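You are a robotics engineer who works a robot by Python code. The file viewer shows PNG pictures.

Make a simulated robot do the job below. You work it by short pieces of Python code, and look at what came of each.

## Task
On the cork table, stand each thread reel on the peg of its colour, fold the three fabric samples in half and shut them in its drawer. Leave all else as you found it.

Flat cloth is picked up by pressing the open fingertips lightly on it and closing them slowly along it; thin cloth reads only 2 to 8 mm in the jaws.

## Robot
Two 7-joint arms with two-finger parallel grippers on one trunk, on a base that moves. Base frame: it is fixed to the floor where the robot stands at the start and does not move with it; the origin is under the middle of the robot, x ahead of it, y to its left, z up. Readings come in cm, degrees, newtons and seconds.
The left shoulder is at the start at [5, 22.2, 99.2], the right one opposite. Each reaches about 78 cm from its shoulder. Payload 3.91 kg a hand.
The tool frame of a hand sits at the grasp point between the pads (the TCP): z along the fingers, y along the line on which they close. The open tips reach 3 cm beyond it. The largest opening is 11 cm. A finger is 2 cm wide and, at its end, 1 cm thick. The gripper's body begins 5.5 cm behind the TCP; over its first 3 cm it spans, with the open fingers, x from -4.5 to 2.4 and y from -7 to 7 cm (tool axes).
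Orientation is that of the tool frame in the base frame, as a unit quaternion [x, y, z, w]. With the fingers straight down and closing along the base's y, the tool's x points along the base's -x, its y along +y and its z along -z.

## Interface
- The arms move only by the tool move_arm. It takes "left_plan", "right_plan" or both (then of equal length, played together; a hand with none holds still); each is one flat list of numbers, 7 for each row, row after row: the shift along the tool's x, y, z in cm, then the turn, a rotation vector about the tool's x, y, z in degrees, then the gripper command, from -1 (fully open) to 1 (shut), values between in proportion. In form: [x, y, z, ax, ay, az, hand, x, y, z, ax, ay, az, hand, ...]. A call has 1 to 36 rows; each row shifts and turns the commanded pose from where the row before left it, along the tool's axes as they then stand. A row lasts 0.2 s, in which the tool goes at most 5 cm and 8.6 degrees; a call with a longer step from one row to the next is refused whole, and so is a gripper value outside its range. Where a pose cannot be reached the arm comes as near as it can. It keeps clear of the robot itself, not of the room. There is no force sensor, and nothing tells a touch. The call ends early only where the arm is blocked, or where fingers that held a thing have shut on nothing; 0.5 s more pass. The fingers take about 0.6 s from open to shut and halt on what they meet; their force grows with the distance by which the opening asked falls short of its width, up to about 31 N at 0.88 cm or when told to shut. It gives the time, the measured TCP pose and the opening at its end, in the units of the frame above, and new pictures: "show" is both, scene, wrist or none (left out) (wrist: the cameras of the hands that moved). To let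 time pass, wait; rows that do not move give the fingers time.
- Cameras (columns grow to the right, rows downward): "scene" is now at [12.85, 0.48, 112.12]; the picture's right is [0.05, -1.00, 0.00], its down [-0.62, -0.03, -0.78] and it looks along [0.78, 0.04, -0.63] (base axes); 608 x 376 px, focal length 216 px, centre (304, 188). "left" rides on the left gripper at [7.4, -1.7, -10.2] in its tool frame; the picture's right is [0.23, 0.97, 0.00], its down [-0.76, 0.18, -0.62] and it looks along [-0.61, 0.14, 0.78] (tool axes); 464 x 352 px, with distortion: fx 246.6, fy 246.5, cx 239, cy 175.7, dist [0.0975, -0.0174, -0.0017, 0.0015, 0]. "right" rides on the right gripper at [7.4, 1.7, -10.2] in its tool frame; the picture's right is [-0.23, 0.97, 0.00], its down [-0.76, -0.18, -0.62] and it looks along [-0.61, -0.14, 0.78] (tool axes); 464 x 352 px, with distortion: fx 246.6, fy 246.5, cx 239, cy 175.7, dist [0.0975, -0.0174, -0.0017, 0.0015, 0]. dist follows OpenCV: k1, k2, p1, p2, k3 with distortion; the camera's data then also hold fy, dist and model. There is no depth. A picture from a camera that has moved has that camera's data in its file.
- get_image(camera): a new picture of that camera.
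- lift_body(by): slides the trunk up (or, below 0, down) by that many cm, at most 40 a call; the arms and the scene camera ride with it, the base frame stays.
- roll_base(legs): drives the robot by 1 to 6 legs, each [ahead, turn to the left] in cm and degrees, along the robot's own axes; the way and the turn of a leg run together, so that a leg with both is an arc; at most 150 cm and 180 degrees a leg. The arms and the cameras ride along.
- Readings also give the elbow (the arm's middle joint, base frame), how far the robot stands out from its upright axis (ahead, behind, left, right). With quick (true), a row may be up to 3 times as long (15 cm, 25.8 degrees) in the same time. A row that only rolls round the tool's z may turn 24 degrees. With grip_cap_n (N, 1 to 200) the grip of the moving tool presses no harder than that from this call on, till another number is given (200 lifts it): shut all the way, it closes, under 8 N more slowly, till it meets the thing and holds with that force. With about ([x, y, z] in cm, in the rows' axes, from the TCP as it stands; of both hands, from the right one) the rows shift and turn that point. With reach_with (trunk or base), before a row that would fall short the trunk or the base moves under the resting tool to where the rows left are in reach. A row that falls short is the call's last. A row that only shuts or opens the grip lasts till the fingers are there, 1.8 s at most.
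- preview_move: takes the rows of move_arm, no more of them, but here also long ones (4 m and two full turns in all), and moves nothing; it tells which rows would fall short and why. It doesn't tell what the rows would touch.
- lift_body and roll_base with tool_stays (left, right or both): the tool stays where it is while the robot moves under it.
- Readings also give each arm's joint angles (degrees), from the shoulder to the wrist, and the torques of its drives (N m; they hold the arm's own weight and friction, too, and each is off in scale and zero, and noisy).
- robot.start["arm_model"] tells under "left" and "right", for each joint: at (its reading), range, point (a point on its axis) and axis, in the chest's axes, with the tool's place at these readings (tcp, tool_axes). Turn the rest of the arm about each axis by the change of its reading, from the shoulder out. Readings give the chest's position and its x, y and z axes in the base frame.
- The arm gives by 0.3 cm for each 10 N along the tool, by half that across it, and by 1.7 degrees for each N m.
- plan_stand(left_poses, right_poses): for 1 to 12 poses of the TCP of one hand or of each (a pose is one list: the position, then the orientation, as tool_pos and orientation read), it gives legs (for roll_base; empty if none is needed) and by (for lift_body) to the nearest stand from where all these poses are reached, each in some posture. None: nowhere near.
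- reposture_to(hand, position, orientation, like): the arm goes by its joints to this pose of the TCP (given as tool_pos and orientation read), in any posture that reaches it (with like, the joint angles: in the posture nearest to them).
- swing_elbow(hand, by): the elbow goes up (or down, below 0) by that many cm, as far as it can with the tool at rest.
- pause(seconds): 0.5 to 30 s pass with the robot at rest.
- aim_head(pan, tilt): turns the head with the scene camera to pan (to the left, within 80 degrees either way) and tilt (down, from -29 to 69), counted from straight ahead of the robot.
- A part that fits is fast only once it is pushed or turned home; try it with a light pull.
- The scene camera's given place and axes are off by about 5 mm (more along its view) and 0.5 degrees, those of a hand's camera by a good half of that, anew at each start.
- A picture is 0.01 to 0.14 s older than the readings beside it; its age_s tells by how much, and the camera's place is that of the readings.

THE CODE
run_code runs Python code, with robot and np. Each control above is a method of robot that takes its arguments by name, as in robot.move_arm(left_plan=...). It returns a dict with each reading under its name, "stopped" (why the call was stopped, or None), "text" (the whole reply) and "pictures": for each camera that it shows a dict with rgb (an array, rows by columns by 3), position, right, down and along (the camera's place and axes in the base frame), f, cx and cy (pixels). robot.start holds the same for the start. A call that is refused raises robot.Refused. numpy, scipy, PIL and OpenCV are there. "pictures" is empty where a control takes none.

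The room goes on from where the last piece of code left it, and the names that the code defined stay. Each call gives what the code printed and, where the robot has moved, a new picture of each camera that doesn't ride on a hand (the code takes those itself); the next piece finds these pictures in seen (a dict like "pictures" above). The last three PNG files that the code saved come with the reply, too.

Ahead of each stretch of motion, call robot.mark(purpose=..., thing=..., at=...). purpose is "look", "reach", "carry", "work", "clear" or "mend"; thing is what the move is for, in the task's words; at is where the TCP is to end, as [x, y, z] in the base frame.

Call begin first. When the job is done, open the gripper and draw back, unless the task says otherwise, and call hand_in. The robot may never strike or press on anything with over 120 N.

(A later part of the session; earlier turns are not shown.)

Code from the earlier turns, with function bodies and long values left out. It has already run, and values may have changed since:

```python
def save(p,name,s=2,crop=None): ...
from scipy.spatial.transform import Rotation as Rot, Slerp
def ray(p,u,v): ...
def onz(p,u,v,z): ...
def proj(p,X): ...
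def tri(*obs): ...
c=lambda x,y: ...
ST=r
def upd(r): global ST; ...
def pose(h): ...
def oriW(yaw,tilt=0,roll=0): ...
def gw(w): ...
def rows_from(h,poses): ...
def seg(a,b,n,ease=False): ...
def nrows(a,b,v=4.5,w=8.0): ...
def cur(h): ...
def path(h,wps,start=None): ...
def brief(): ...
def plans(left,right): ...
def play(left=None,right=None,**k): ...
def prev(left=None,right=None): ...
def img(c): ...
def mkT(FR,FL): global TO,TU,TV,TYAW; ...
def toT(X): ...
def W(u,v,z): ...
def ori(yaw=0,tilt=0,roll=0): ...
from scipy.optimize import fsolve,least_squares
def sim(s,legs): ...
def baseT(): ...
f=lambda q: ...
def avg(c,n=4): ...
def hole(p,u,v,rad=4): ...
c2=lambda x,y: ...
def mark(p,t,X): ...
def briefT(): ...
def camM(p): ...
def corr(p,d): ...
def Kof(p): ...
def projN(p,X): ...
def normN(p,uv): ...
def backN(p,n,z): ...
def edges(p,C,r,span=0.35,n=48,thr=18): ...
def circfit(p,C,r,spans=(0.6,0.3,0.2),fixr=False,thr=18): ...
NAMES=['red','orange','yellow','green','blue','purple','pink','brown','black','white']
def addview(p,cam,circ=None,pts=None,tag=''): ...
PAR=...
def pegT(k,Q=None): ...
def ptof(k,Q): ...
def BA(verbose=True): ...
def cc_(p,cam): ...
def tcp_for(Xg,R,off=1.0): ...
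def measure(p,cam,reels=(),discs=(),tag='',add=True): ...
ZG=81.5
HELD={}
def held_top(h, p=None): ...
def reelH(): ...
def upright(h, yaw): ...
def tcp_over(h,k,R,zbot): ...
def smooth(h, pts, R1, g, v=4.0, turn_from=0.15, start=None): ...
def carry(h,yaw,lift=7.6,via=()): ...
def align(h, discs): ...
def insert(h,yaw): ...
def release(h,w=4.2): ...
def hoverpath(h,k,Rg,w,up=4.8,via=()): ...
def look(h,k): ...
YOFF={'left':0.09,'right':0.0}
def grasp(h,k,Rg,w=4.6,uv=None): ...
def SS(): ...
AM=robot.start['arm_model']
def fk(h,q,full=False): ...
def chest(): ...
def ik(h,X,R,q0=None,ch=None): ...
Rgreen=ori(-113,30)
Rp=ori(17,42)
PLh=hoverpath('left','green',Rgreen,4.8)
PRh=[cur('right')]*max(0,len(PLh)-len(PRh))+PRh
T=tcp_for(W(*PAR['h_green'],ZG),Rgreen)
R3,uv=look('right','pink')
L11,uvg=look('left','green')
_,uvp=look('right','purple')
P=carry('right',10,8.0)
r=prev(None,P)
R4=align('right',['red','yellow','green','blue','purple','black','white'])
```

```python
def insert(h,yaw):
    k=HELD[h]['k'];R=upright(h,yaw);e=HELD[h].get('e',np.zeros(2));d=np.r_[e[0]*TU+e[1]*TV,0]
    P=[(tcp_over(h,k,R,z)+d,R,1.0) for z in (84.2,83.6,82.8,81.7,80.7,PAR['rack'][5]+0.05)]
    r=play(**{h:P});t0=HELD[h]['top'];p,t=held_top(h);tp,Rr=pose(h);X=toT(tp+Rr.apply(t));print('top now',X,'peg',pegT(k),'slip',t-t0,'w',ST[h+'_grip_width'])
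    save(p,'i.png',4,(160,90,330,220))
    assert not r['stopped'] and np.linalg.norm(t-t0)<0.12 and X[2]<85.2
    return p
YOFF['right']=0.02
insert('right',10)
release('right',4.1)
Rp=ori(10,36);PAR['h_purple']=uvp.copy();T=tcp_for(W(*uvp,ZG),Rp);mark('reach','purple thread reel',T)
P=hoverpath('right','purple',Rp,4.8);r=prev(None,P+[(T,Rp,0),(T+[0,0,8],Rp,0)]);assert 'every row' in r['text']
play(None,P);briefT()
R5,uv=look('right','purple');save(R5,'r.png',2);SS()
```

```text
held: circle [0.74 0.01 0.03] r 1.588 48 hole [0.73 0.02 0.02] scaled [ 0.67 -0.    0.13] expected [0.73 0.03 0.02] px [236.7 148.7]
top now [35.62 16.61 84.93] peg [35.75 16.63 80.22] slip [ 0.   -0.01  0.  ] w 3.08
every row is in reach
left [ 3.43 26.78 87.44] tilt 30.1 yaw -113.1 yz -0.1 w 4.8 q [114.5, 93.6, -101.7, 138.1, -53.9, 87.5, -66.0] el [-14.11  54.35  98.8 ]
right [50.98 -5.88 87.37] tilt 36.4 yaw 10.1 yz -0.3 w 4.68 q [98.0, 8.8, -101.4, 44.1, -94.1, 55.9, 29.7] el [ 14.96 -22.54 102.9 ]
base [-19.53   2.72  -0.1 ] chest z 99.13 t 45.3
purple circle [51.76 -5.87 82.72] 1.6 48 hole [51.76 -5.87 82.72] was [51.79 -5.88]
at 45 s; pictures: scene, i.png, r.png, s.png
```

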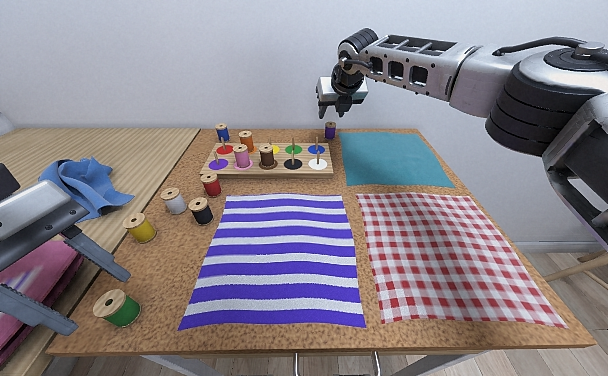

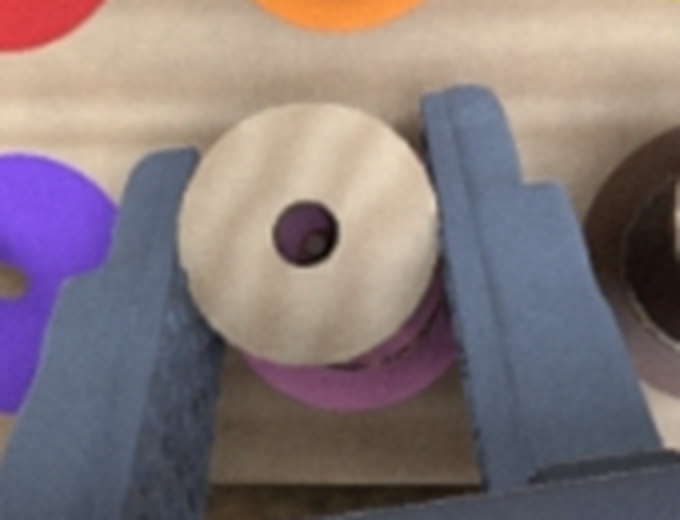

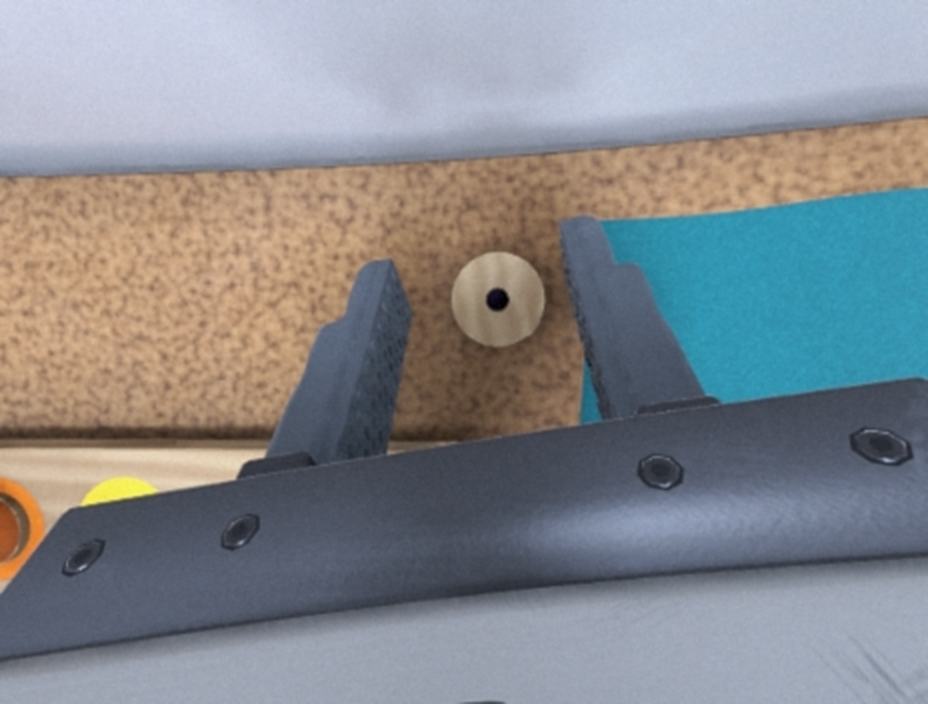

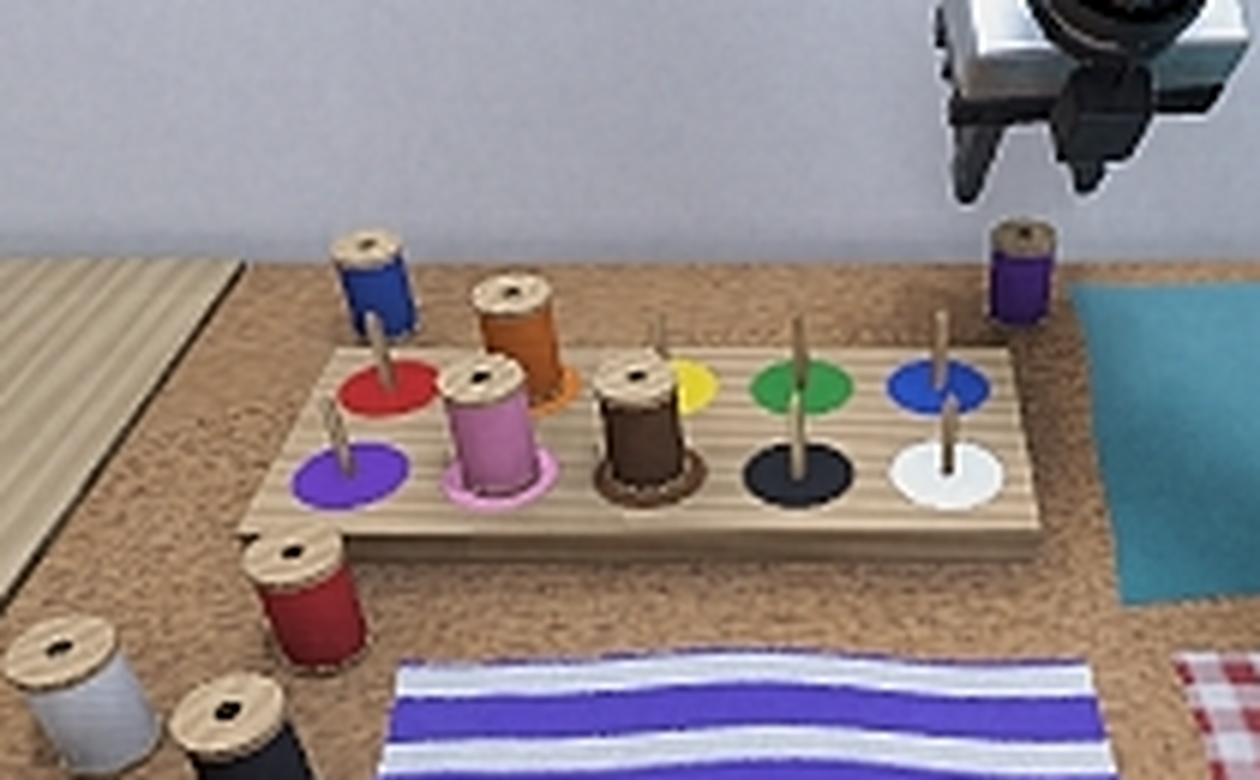

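```python
EOFF={'left':np.zeros(2),'right':np.array([-0.1,0.0])}
def carry(h,yaw,lift=8.3,via=(),tf=0.15):
    k=HELD[h]['k'];R=upright(h,yaw);e=EOFF[h];T=tcp_over(h,k,R,84.5)+np.r_[e[0]*TU+e[1]*TV,0];p=pose(h)[0]
    mark('carry',k+' thread reel',tcp_over(h,k,R,PAR['rack'][5]))
    up=p+[0,0,lift];P=smooth(h,[up,*via,np.r_[T[:2],up[2]],T],R,1.0,3.5,tf);P=[(a,b,1.0) for a,b,_ in P]+[(T,R,1.0)]
    r=robot.preview_move(**plans(*((P,None) if h=='left' else (None,P))))
    assert 'every row' in r['text'],r['text']
    return P
grasp('right','purple',Rp,4.7,uv)
play(None,carry('right',10));briefT()
R6=align('right',['red','yellow','green','black','orange','pink']);save(R6,'r.png',2);SS()
```

```text
grip 3.06 [ 0.06 -0.02 -0.01]
held: circle [ 0.67  0.03 -0.04] r 1.591 47 hole [ 0.59  0.05 -0.09] scaled [0.62 0.02 0.04] expected [ 0.68 -0.01 -0.03] px [237.5 152.3]
Traceback (most recent call last):
  File "code28", line 11, in <module>
    play(None,carry('right',10));briefT()
              ~~~~~^^^^^^^^^^^^
  File "code28", line 8, in carry
    assert 'every row' in r['text'],r['text']
           ^^^^^^^^^^^^^^^^^^^^^^^^
AssertionError: right hand would fall short: row 13, 14 (row 13: joint 2 at its end (1 is at the shoulder); short by 0.5 cm and 0.0 degrees; no clear posture reaches the last pose from here; it does with the base 10.0 cm ahead and 0.0 to the left; it does with the tool turned by [12.0, -2.0, 9.0] degrees about the base axes; with reach_with the robot looks for a place from which the rows are in reach)
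at 48 s; pictures: scene
```

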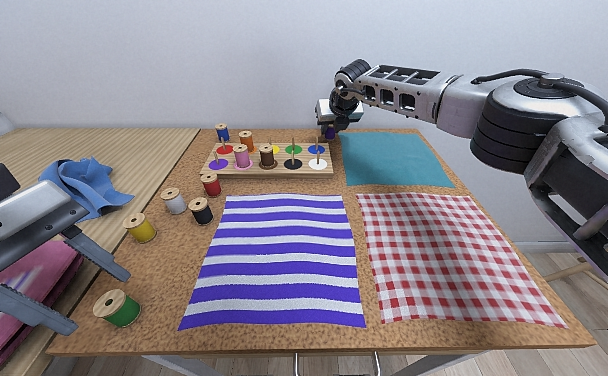

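```python
for yaw in (20,35,50):
    R=upright('right',yaw);print(yaw,ik('right',tcp_over('right','purple',R,86.3),R))
play(None,carry('right',50));briefT()
R6=align('right',['red','yellow','green','black','orange','pink']);save(R6,'r.png',2);SS()
```

```text
20 (array([ 105.,  -22., -100.,   46.,  -97.,   65.,   53.]), 0.0, array([ 12.,  -7., 106.]))
35 (array([104., -17., -97.,  51., -94.,  60.,  37.]), 0.0, array([ 13., -10., 105.]))
50 (array([101., -14., -93.,  50., -88.,  58.,  16.]), 0.0, array([ 14., -11., 104.]))
left [ 3.44 26.78 87.43] tilt 30.1 yaw -113.1 yz -0.1 w 4.8 q [114.5, 93.6, -101.7, 138.1, -53.9, 87.5, -66.0] el [-14.11  54.35  98.8 ]
right [35.29 22.25 88.79] tilt 35.8 yaw 50.0 yz -0.1 w 3.05 q [98.6, -13.0, -93.3, 51.3, -90.0, 56.5, 17.0] el [ 13.77 -11.35 103.3 ]
base [-19.53   2.72  -0.1 ] chest z 99.13 t 50.8
held: circle [ 0.7   0.   -0.02] r 1.595 44 hole [ 0.61  0.02 -0.09] scaled [ 0.67 -0.01  0.04] expected [ 0.63  0.04 -0.07] px [237.7 152.9]
 disc red [ 0.04 -0.03] 48
 disc yellow [-0.01 -0.  ] 22
 disc orange [ 0.01 -0.01] 37
 top [35.63 22.62 89.21] bottom [35.61 22.64 84.52] peg [35.71 22.6 ] err [-0.1   0.04]
at 51 s; pictures: scene, r.png, s.png
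```

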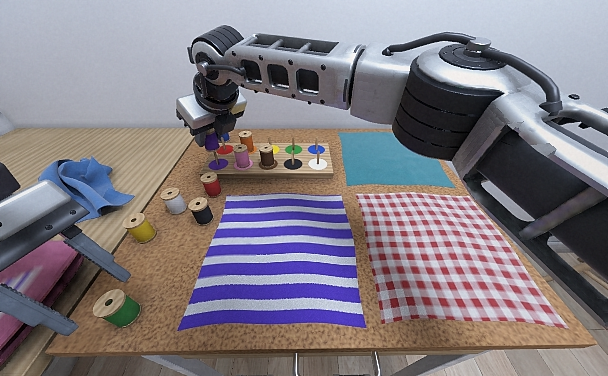

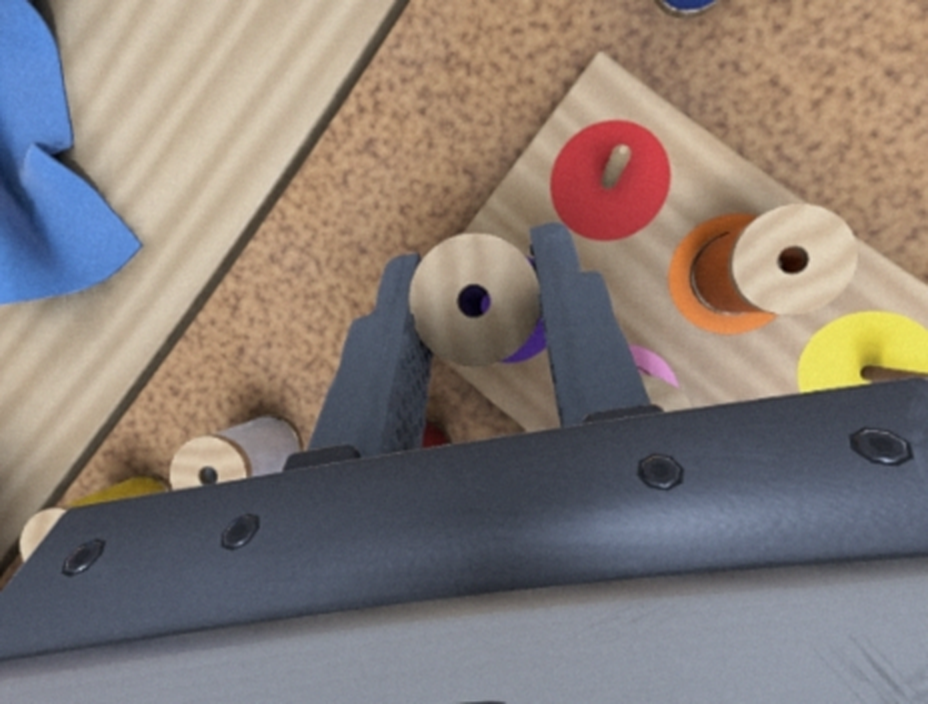

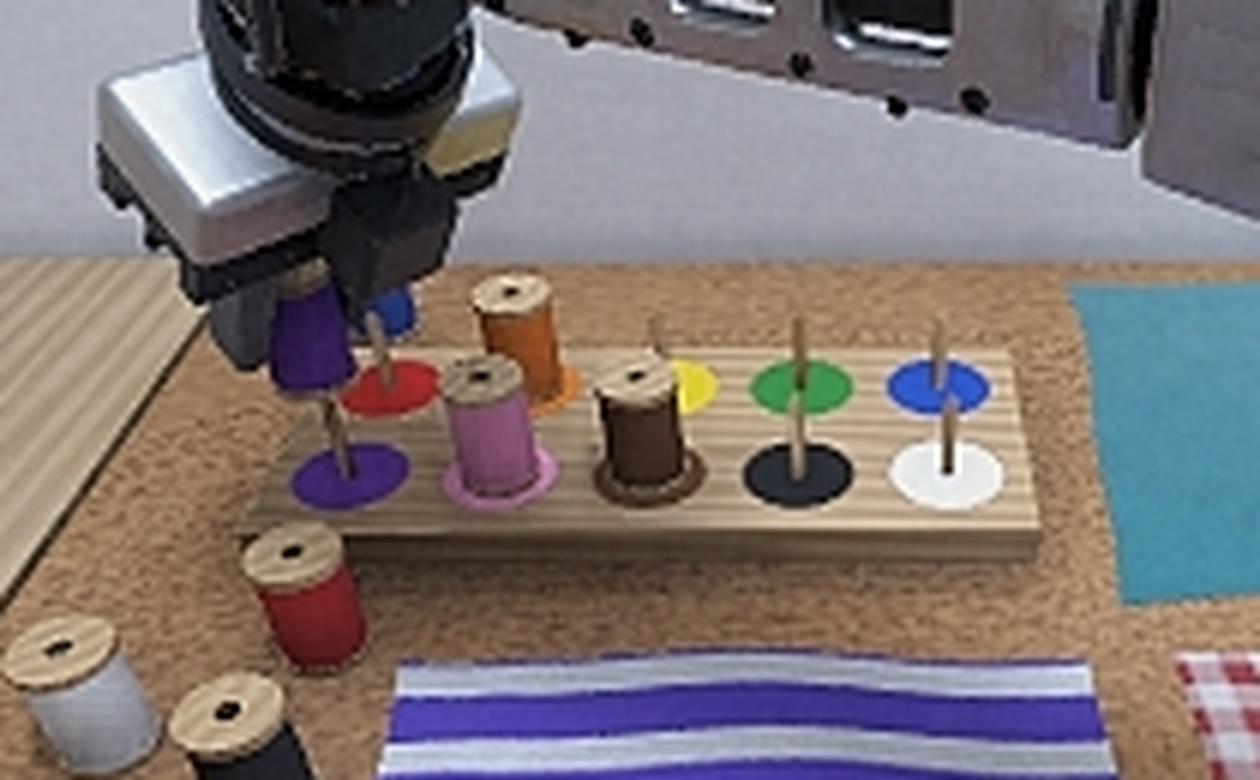

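```python
def held_top(h,p=None):
    p=p or avg(h,2);q=cc_(p,h);tp,R=pose(h);C=tp+R.apply(HELD[h]['top'])
    b=circfit(q,C,PAR['reel'][1],(0.35,0.2,0.1),thr=5)
    t=R.inv().apply(b[0]-tp);print('held:',t,'r',round(b[1],3),len(b[2]),'expected',HELD[h]['top']);assert abs(b[1]-1.6)<0.04 and len(b[2])>25
    return p,t
_,HELD['right']['top']=held_top('right')
insert('right',50)
release('right',4.1)
p=pose('right')[0];Rw=ori(0,20)
P=smooth('right',[p+[0,0,5.5],W(24,-31,91)],Rw,gw(4.5),4.5,0.12);r=prev(None,P);assert 'every row' in r['text']
mark('clear','purple thread reel',W(24,-31,91))
play(None,P)
L11,uvg=look('left','green')
mark('reach','green thread reel',tcp_for(W(*uvg,ZG),Rgreen))
grasp('left','green',Rgreen,4.8,uvg)
play(carry('left',-8,8.3,tf=0.08));briefT()
L12=align('left',['yellow','blue','red','black','white']);save(L12,'l.png',2);SS()
```

```text
held: [ 0.7   0.   -0.02] r 1.596 44 expected [ 0.66  0.01 -0.05]
held: [ 0.7   0.   -0.02] r 1.595 46 expected [ 0.7   0.   -0.02]
top now [35.74 22.63 85.01] peg [35.69 22.61 80.22] slip [-0. -0. -0.] w 3.05
every row is in reach
green circle [ 3.33 26.45 82.72] 1.6 48 hole [ 3.34 26.45 82.72] was [ 3.57 26.26]
grip 3.08 [ 0.01 -0.02  0.  ]
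held: [ 0.61  0.25 -0.06] r 1.602 47 expected [ 0.59  0.11 -0.07]
left [41.77  5.   88.73] tilt 29.9 yaw -7.8 yz 0.0 w 3.07 q [108.2, 10.9, -108.6, 68.8, -91.4, 63.4, 52.8] el [ 13.89  28.3  107.9 ]
right [ 23.91 -30.96  91.01] tilt 20.2 yaw -0.1 yz -0.0 w 4.45 q [120.1, 73.8, -105.3, 114.5, -89.9, 83.7, 40.5] el [ -5.41 -47.99 103.9 ]
base [-19.53   2.72  -0.1 ] chest z 99.21 t 62.7
held: [ 0.53  0.11 -0.1 ] r 1.595 45 expected [ 0.61  0.25 -0.06]
 disc yellow [ 0.02 -0.05] 39
 disc blue [ 0.01 -0.04] 32
 disc black [ 0.02 -0.05] 21
 top [42.16  4.84 89.08] bottom [42.15  4.84 84.39] peg [42.26  4.66] err [-0.11  0.17]
at 63 s; pictures: scene, i.png, l.png, s.png
```

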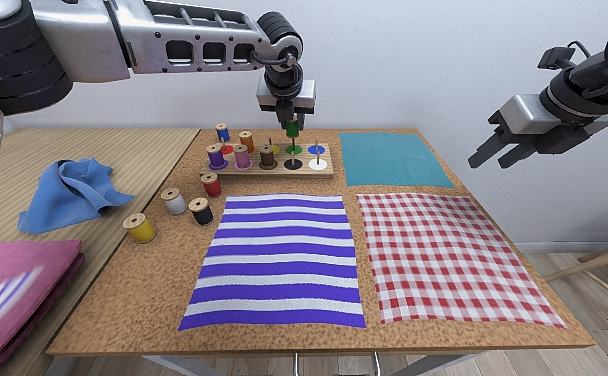

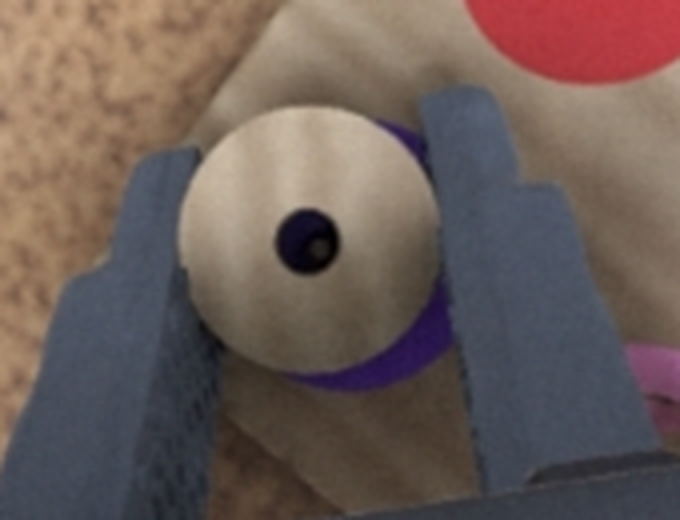

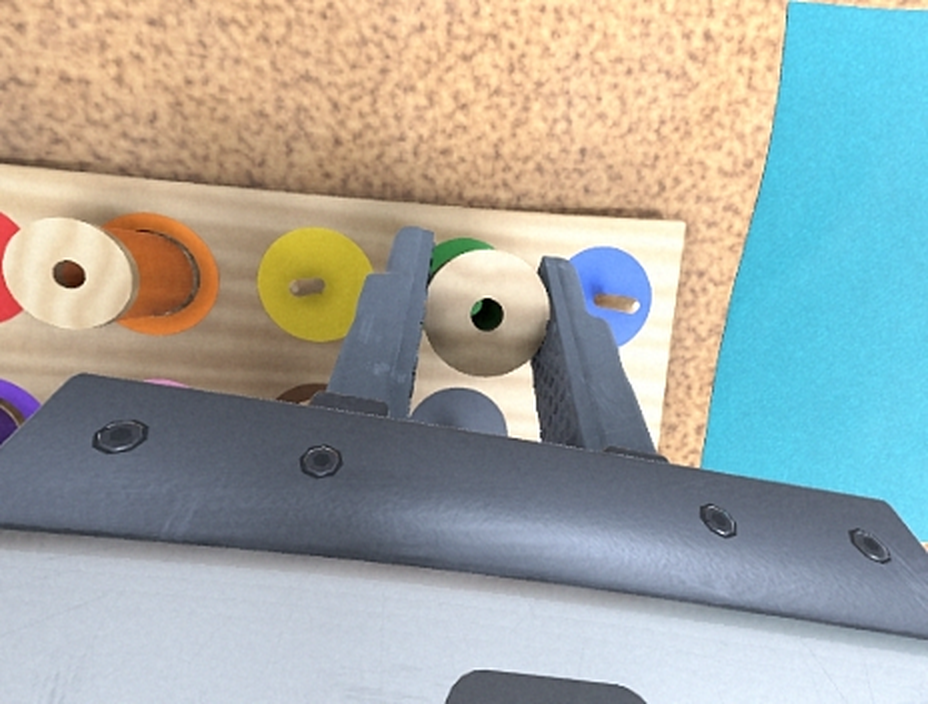

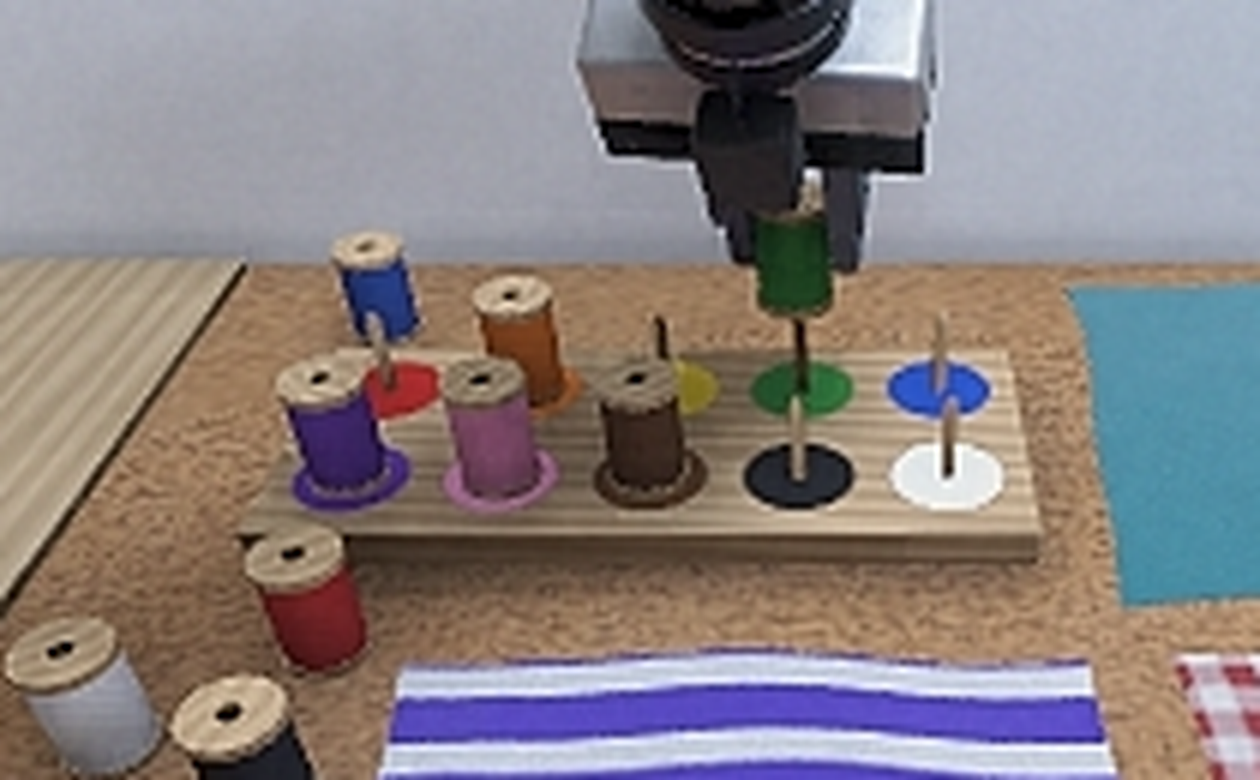

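```python
def fetch(h,k,Rg,yaw,w=4.8,wrel=4.1,discs=NAMES,via=(),via2=()):
    release(h,wrel);T=tcp_for(W(*PAR['h_'+k],ZG),Rg);mark('reach',k+' thread reel',T)
    P=hoverpath(h,k,Rg,w,via=via);r=robot.preview_move(**plans(P+[(T,Rg,0),(T+[0,0,8],Rg,0)],None));assert 'every row' in r['text'],r['text']
    play(P);p,uv=look(h,k);assert np.linalg.norm(uv-PAR['h_'+k])<0.5
    grasp(h,k,Rg,w,uv)
    play(carry(h,yaw,via=via2));briefT()
    p=align(h,discs);save(p,'l.png',2);SS()
insert('left',-8)
fetch('left','blue',ori(-3,30),-8,discs=['yellow','black','white','red'])
```

```text
held: [ 0.54  0.1  -0.1 ] r 1.596 45 expected [ 0.53  0.11 -0.1 ]
top now [42.25  4.66 84.95] peg [42.24  4.71 80.22] slip [ 0.01 -0.01  0.  ] w 3.07
blue circle [50.52 25.45 82.72] 1.612 40 hole [50.52 25.46 82.72] was [50.48 25.5 ]
grip 3.14 [-0.01 -0.11  0.06]
held: [ 0.57  0.08 -0.01] r 1.602 44 expected [ 0.59 -0.02 -0.  ]
left [41.78 -1.11 88.72] tilt 30.2 yaw -8.0 yz -0.2 w 3.14 q [107.4, -0.3, -109.1, 58.5, -89.2, 64.0, 53.3] el [ 14.16  22.43 107.5 ]
right [ 23.92 -30.98  90.99] tilt 20.2 yaw -0.1 yz -0.0 w 4.45 q [120.1, 73.8, -105.3, 114.6, -89.9, 83.6, 40.5] el [ -5.41 -47.99 103.9 ]
base [-19.53   2.72  -0.1 ] chest z 99.25 t 72.0
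held: [ 0.56  0.1  -0.01] r 1.6 45 expected [ 0.57  0.08 -0.01]
 disc yellow [ 0.01 -0.04] 47
 disc white [ 0.02 -0.05] 21
 top [42.24 -1.28 89.02] bottom [42.25 -1.26 84.32] peg [42.31 -1.32] err [-0.07  0.06]
at 72 s; pictures: scene, i.png, l.png, s.png
```

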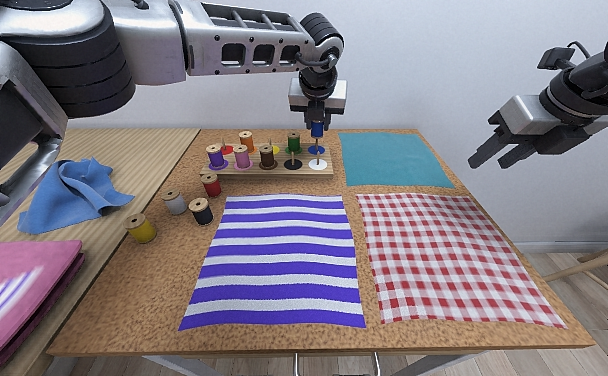

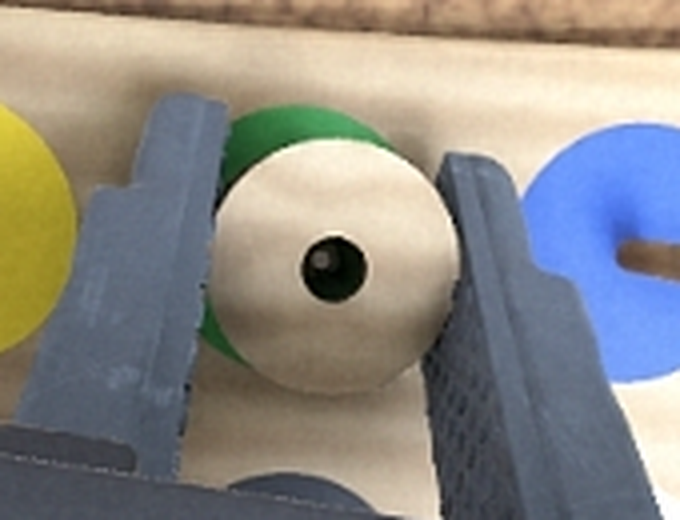

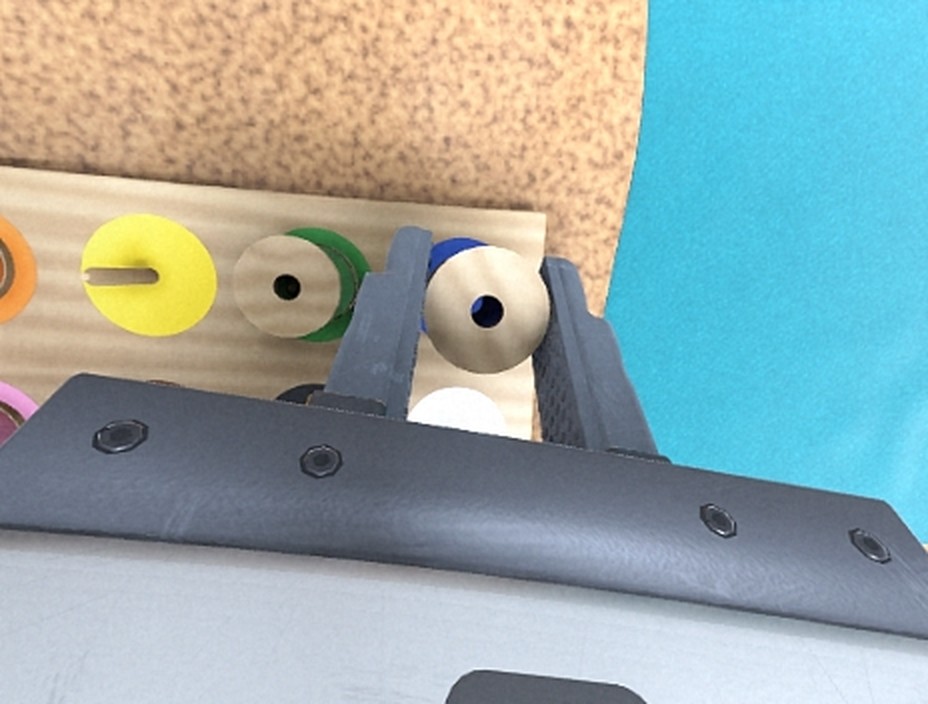

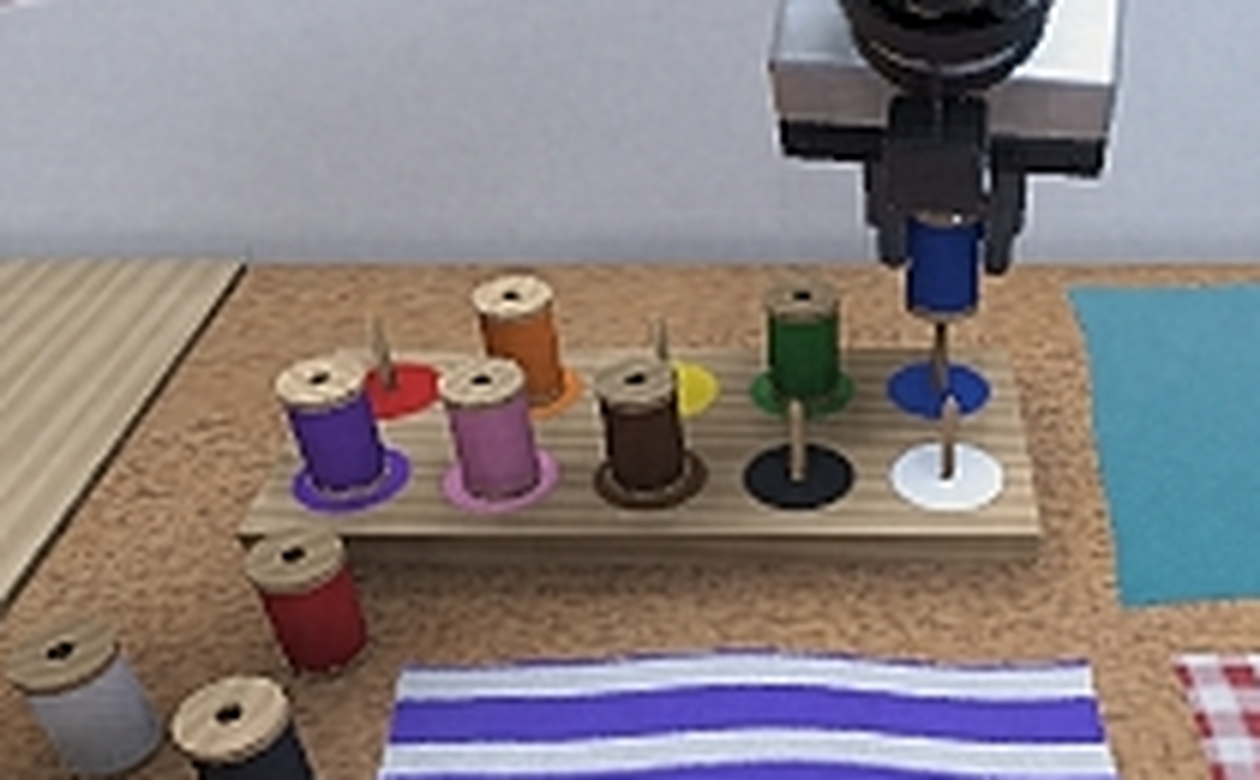

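```python
insert('left',-8)
fetch('left','yellow',ori(-25,28),-3,discs=['red','black','white','orange','green','blue'])
```

```text
held: [ 0.56  0.1  -0.02] r 1.6 46 expected [ 0.56  0.1  -0.01]
top now [42.35 -1.34 84.97] peg [42.3  -1.27 80.22] slip [-0.  0. -0.] w 3.14
yellow circle [16.41 30.59 82.72] 1.606 47 hole [16.42 30.6  82.72] was [16.5 30.6]
grip 3.13 [ 0.04 -0.01 -0.02]
held: [ 0.56  0.13 -0.12] r 1.6 48 expected [ 0.55  0.1  -0.12]
left [41.87 10.95 88.73] tilt 28.0 yaw -2.7 yz 0.4 w 3.13 q [110.4, 18.1, -111.7, 72.6, -88.9, 63.7, 53.3] el [ 12.93  32.   108.6 ]
right [ 23.92 -30.99  90.97] tilt 20.2 yaw -0.1 yz -0.0 w 4.45 q [120.0, 73.8, -105.3, 114.5, -89.9, 83.6, 40.5] el [ -5.41 -47.99 103.9 ]
base [-19.53   2.72  -0.1 ] chest z 99.24 t 83.0
held: [ 0.57  0.09 -0.11] r 1.604 47 expected [ 0.56  0.13 -0.12]
 disc red [ 0.06 -0.04] 48
 disc white [ 0.11 -0.06] 23
 disc orange [ 0.07 -0.01] 27
 disc green [0.07 0.01] 19
 disc blue [ 0.06 -0.03] 32
 top [42.32 10.84 89.09] bottom [42.31 10.84 84.4 ] peg [42.26 10.67] err [0.06 0.17]
at 83 s; pictures: scene, i.png, l.png, s.png
```

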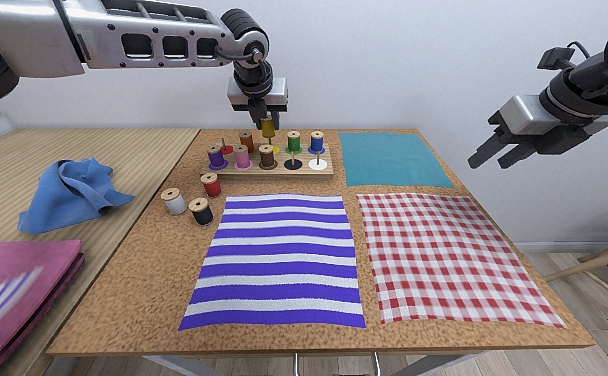

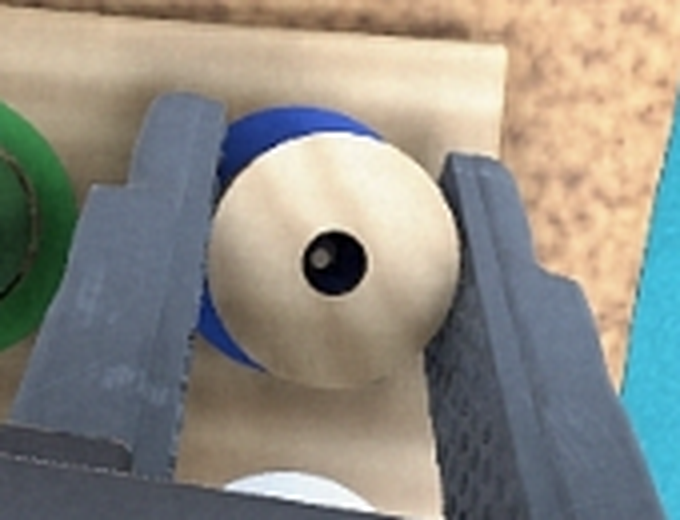

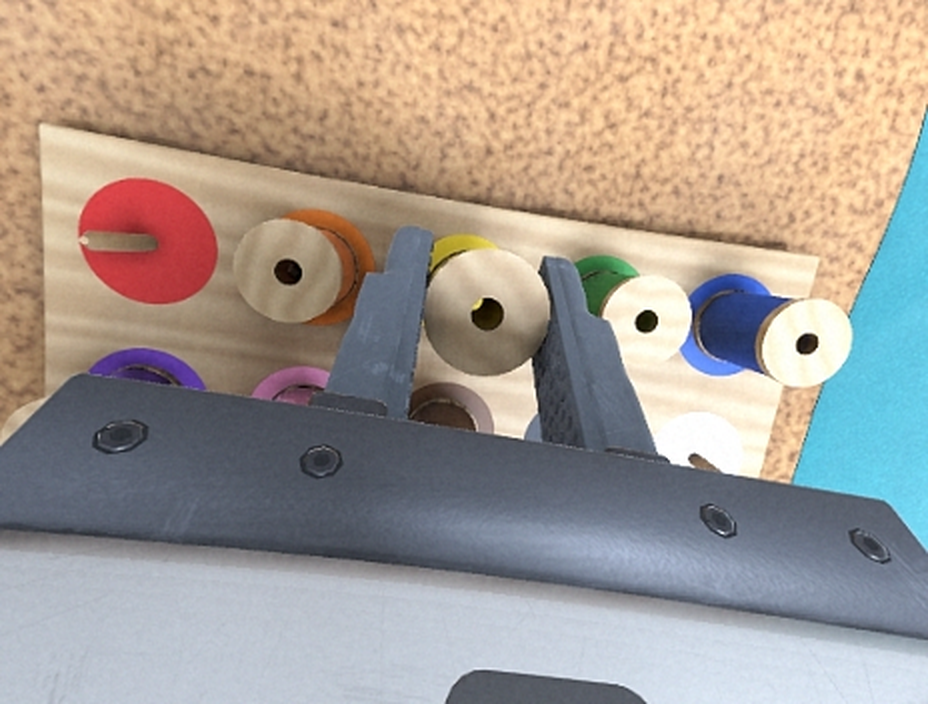

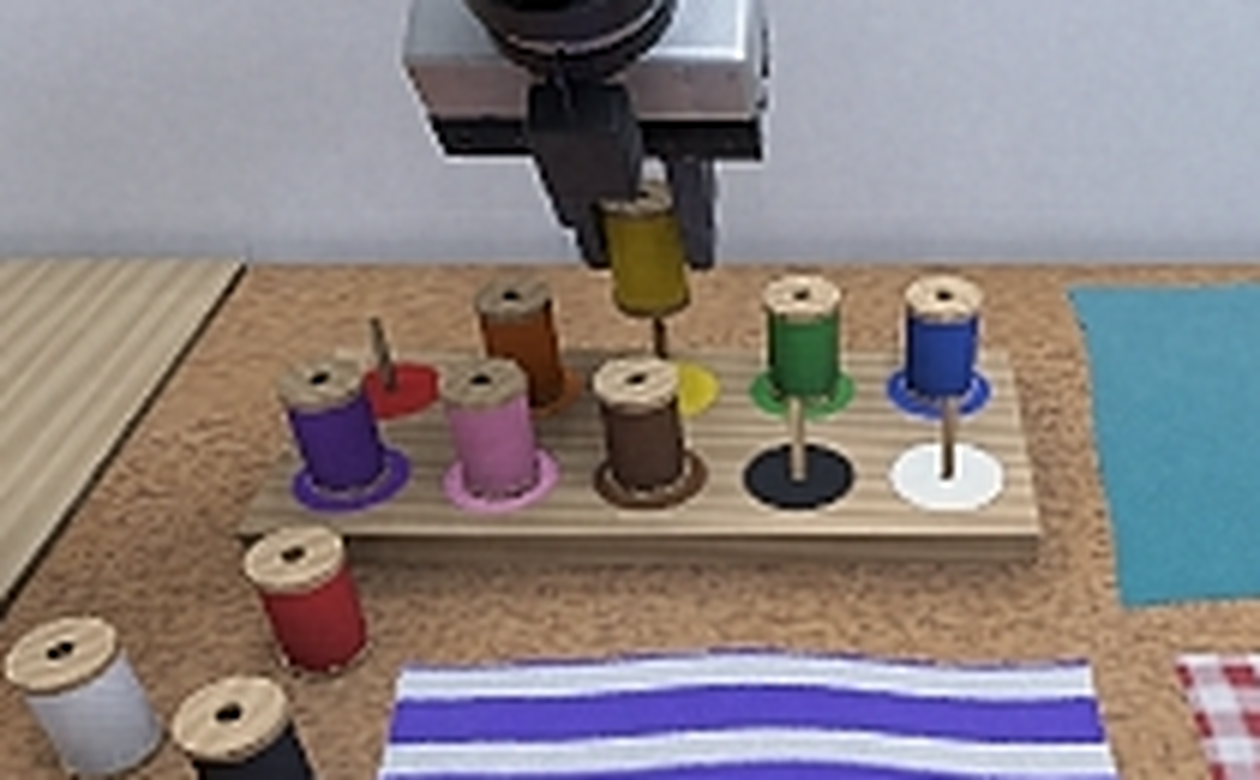

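```python
insert('left',-3)
fetch('left','red',ori(-5,28),-3,wrel=4.0,discs=['yellow','orange','green','purple'])
```

```text
held: [ 0.55  0.09 -0.12] r 1.606 46 expected [ 0.57  0.09 -0.11]
top now [42.24 10.69 84.94] peg [42.19 10.7  80.22] slip [-0.02 -0.   -0.01] w 3.13
red circle [27.76 21.7  82.72] 1.6 42 hole [27.76 21.7  82.72] was [27.88 21.71]
grip 3.08 [ 0.01  0.06 -0.  ]
held: [ 0.61  0.08 -0.07] r 1.6 44 expected [ 0.57  0.15 -0.09]
left [41.62 22.77 88.82] tilt 27.5 yaw -2.9 yz -0.1 w 3.07 q [113.3, 34.4, -115.3, 79.0, -87.2, 61.4, 42.0] el [  9.49  39.79 108.6 ]
right [ 23.92 -30.99  90.98] tilt 20.2 yaw -0.1 yz -0.0 w 4.45 q [120.0, 73.8, -105.3, 114.5, -90.0, 83.6, 40.5] el [ -5.41 -47.99 103.9 ]
base [-19.53   2.72  -0.1 ] chest z 99.25 t 91.3
held: [ 0.62  0.07 -0.06] r 1.6 48 expected [ 0.61  0.08 -0.07]
 disc yellow [0.07 0.02] 32
 disc orange [ 0.11 -0.11] 21
 disc green [0.07 0.05] 26
 disc purple [0.09 0.02] 19
 top [42.14 22.67 89.16] bottom [42.12 22.71 84.47] peg [42.15 22.69] err [-0.03  0.02]
at 91 s; pictures: scene, i.png, l.png, s.png
```

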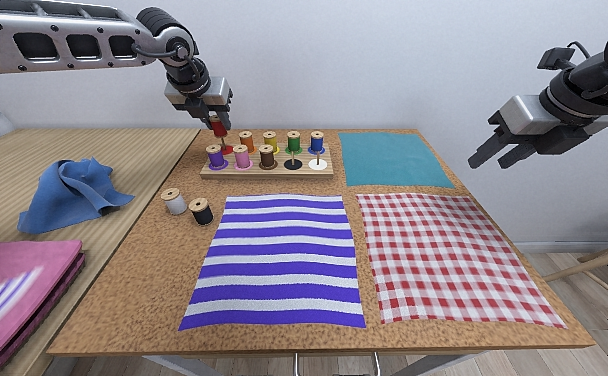

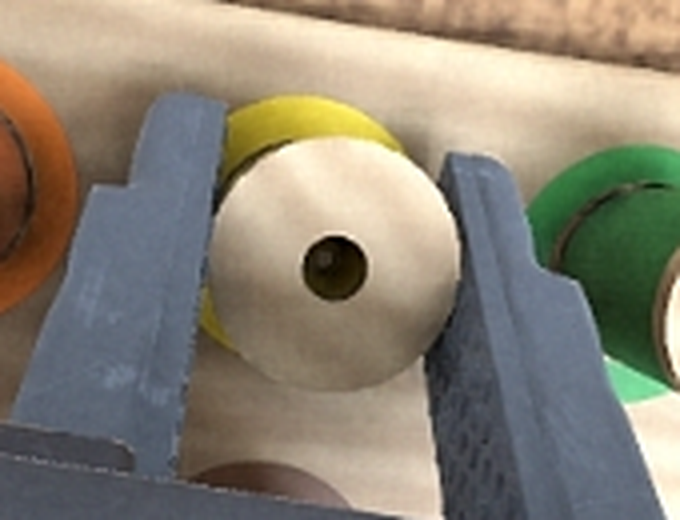

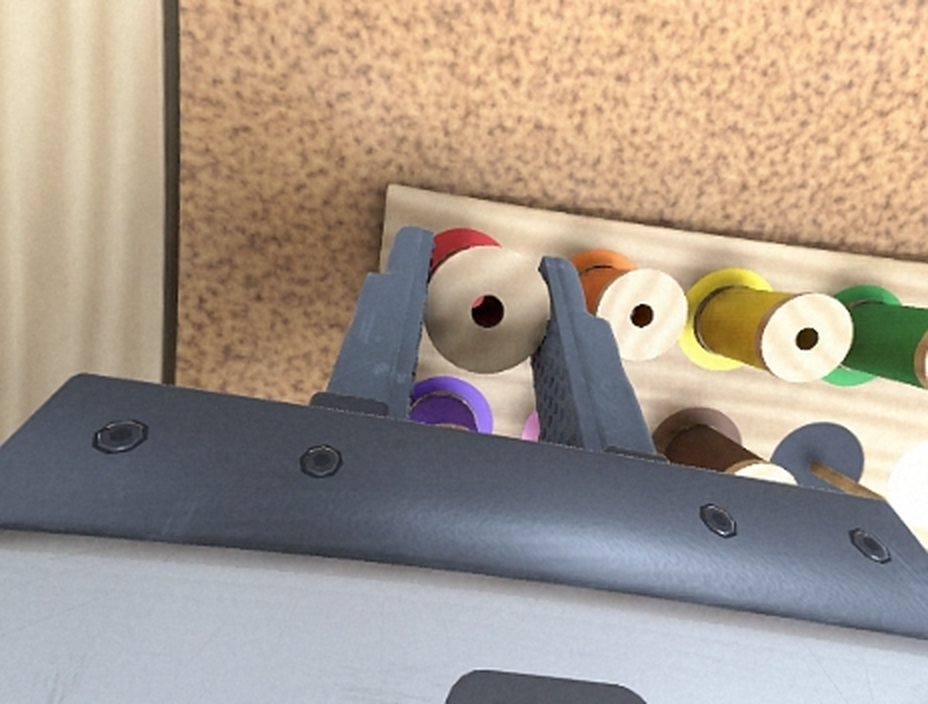

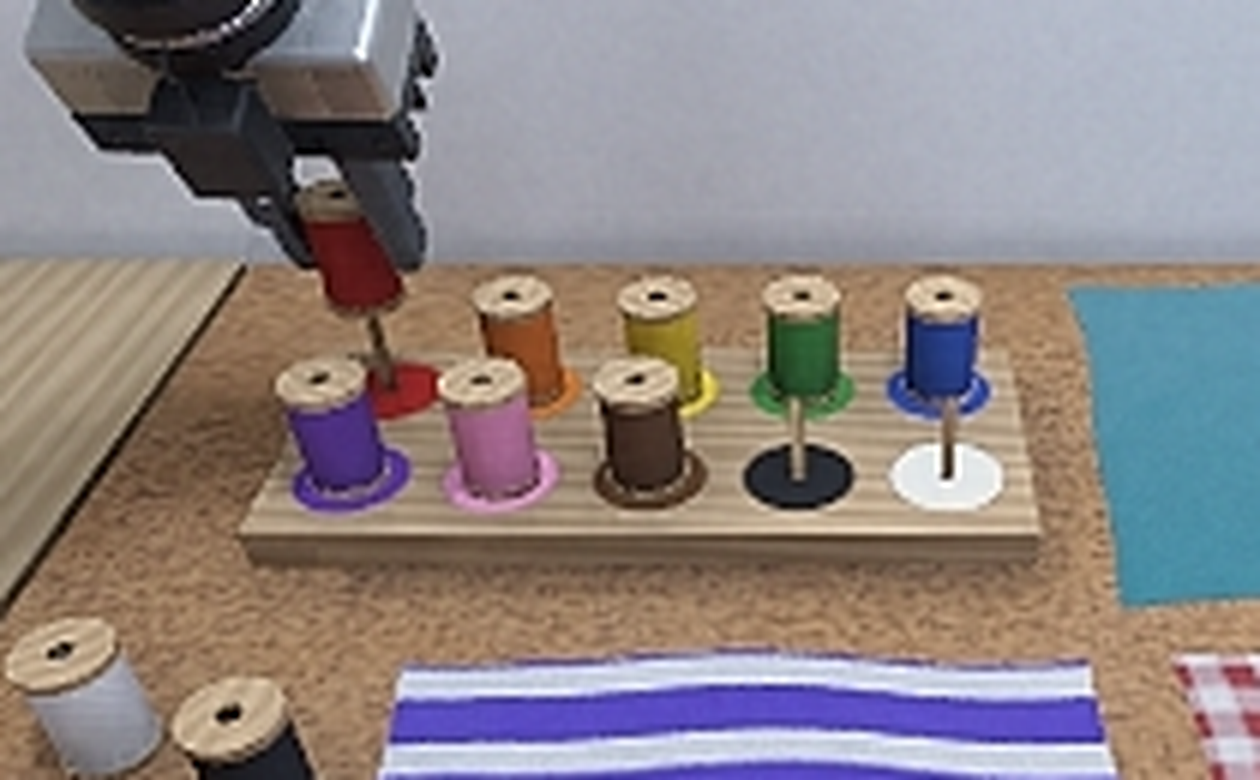

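```python
insert('left',-3)
fetch('left','black',ori(-15,28),-6,w=4.6,wrel=4.0,discs=['white','yellow','green','blue','brown','pink'])
```

```text
held: [ 0.62  0.09 -0.06] r 1.603 44 expected [ 0.62  0.07 -0.06]
top now [42.12 22.63 84.98] peg [42.08 22.67 80.22] slip [-0.    0.02 -0.  ] w 3.07
black circle [20.26 21.27 82.72] 1.601 48 hole [20.24 21.26 82.72] was [20.32 21.28]
grip 3.02 [ 0.04 -0.04 -0.05]
held: [ 0.56  0.1  -0.15] r 1.592 43 expected [ 0.56  0.06 -0.15]
left [35.52  4.84 88.8 ] tilt 28.0 yaw -6.2 yz -0.4 w 3.02 q [114.5, 14.9, -111.6, 85.8, -91.0, 65.0, 66.0] el [ 12.48  30.34 110.7 ]
right [ 23.93 -30.99  90.97] tilt 20.2 yaw -0.1 yz -0.0 w 4.45 q [120.0, 73.8, -105.3, 114.5, -89.9, 83.6, 40.5] el [ -5.41 -47.99 103.9 ]
base [-19.53   2.72  -0.1 ] chest z 99.23 t 100.5
held: [ 0.57  0.09 -0.14] r 1.596 44 expected [ 0.56  0.1  -0.15]
 disc white [ 0.06 -0.06] 22
 disc yellow [ 0.01 -0.04] 37
 disc green [-0.   -0.03] 35
 disc blue [ 0.   -0.02] 36
 disc brown [ 0.02 -0.04] 24
 disc pink [0.02 0.01] 43
 top [35.94  4.7  89.19] bottom [35.93  4.71 84.5 ] peg [35.87  4.62] err [0.06 0.09]
at 101 s; pictures: scene, i.png, l.png, s.png
```

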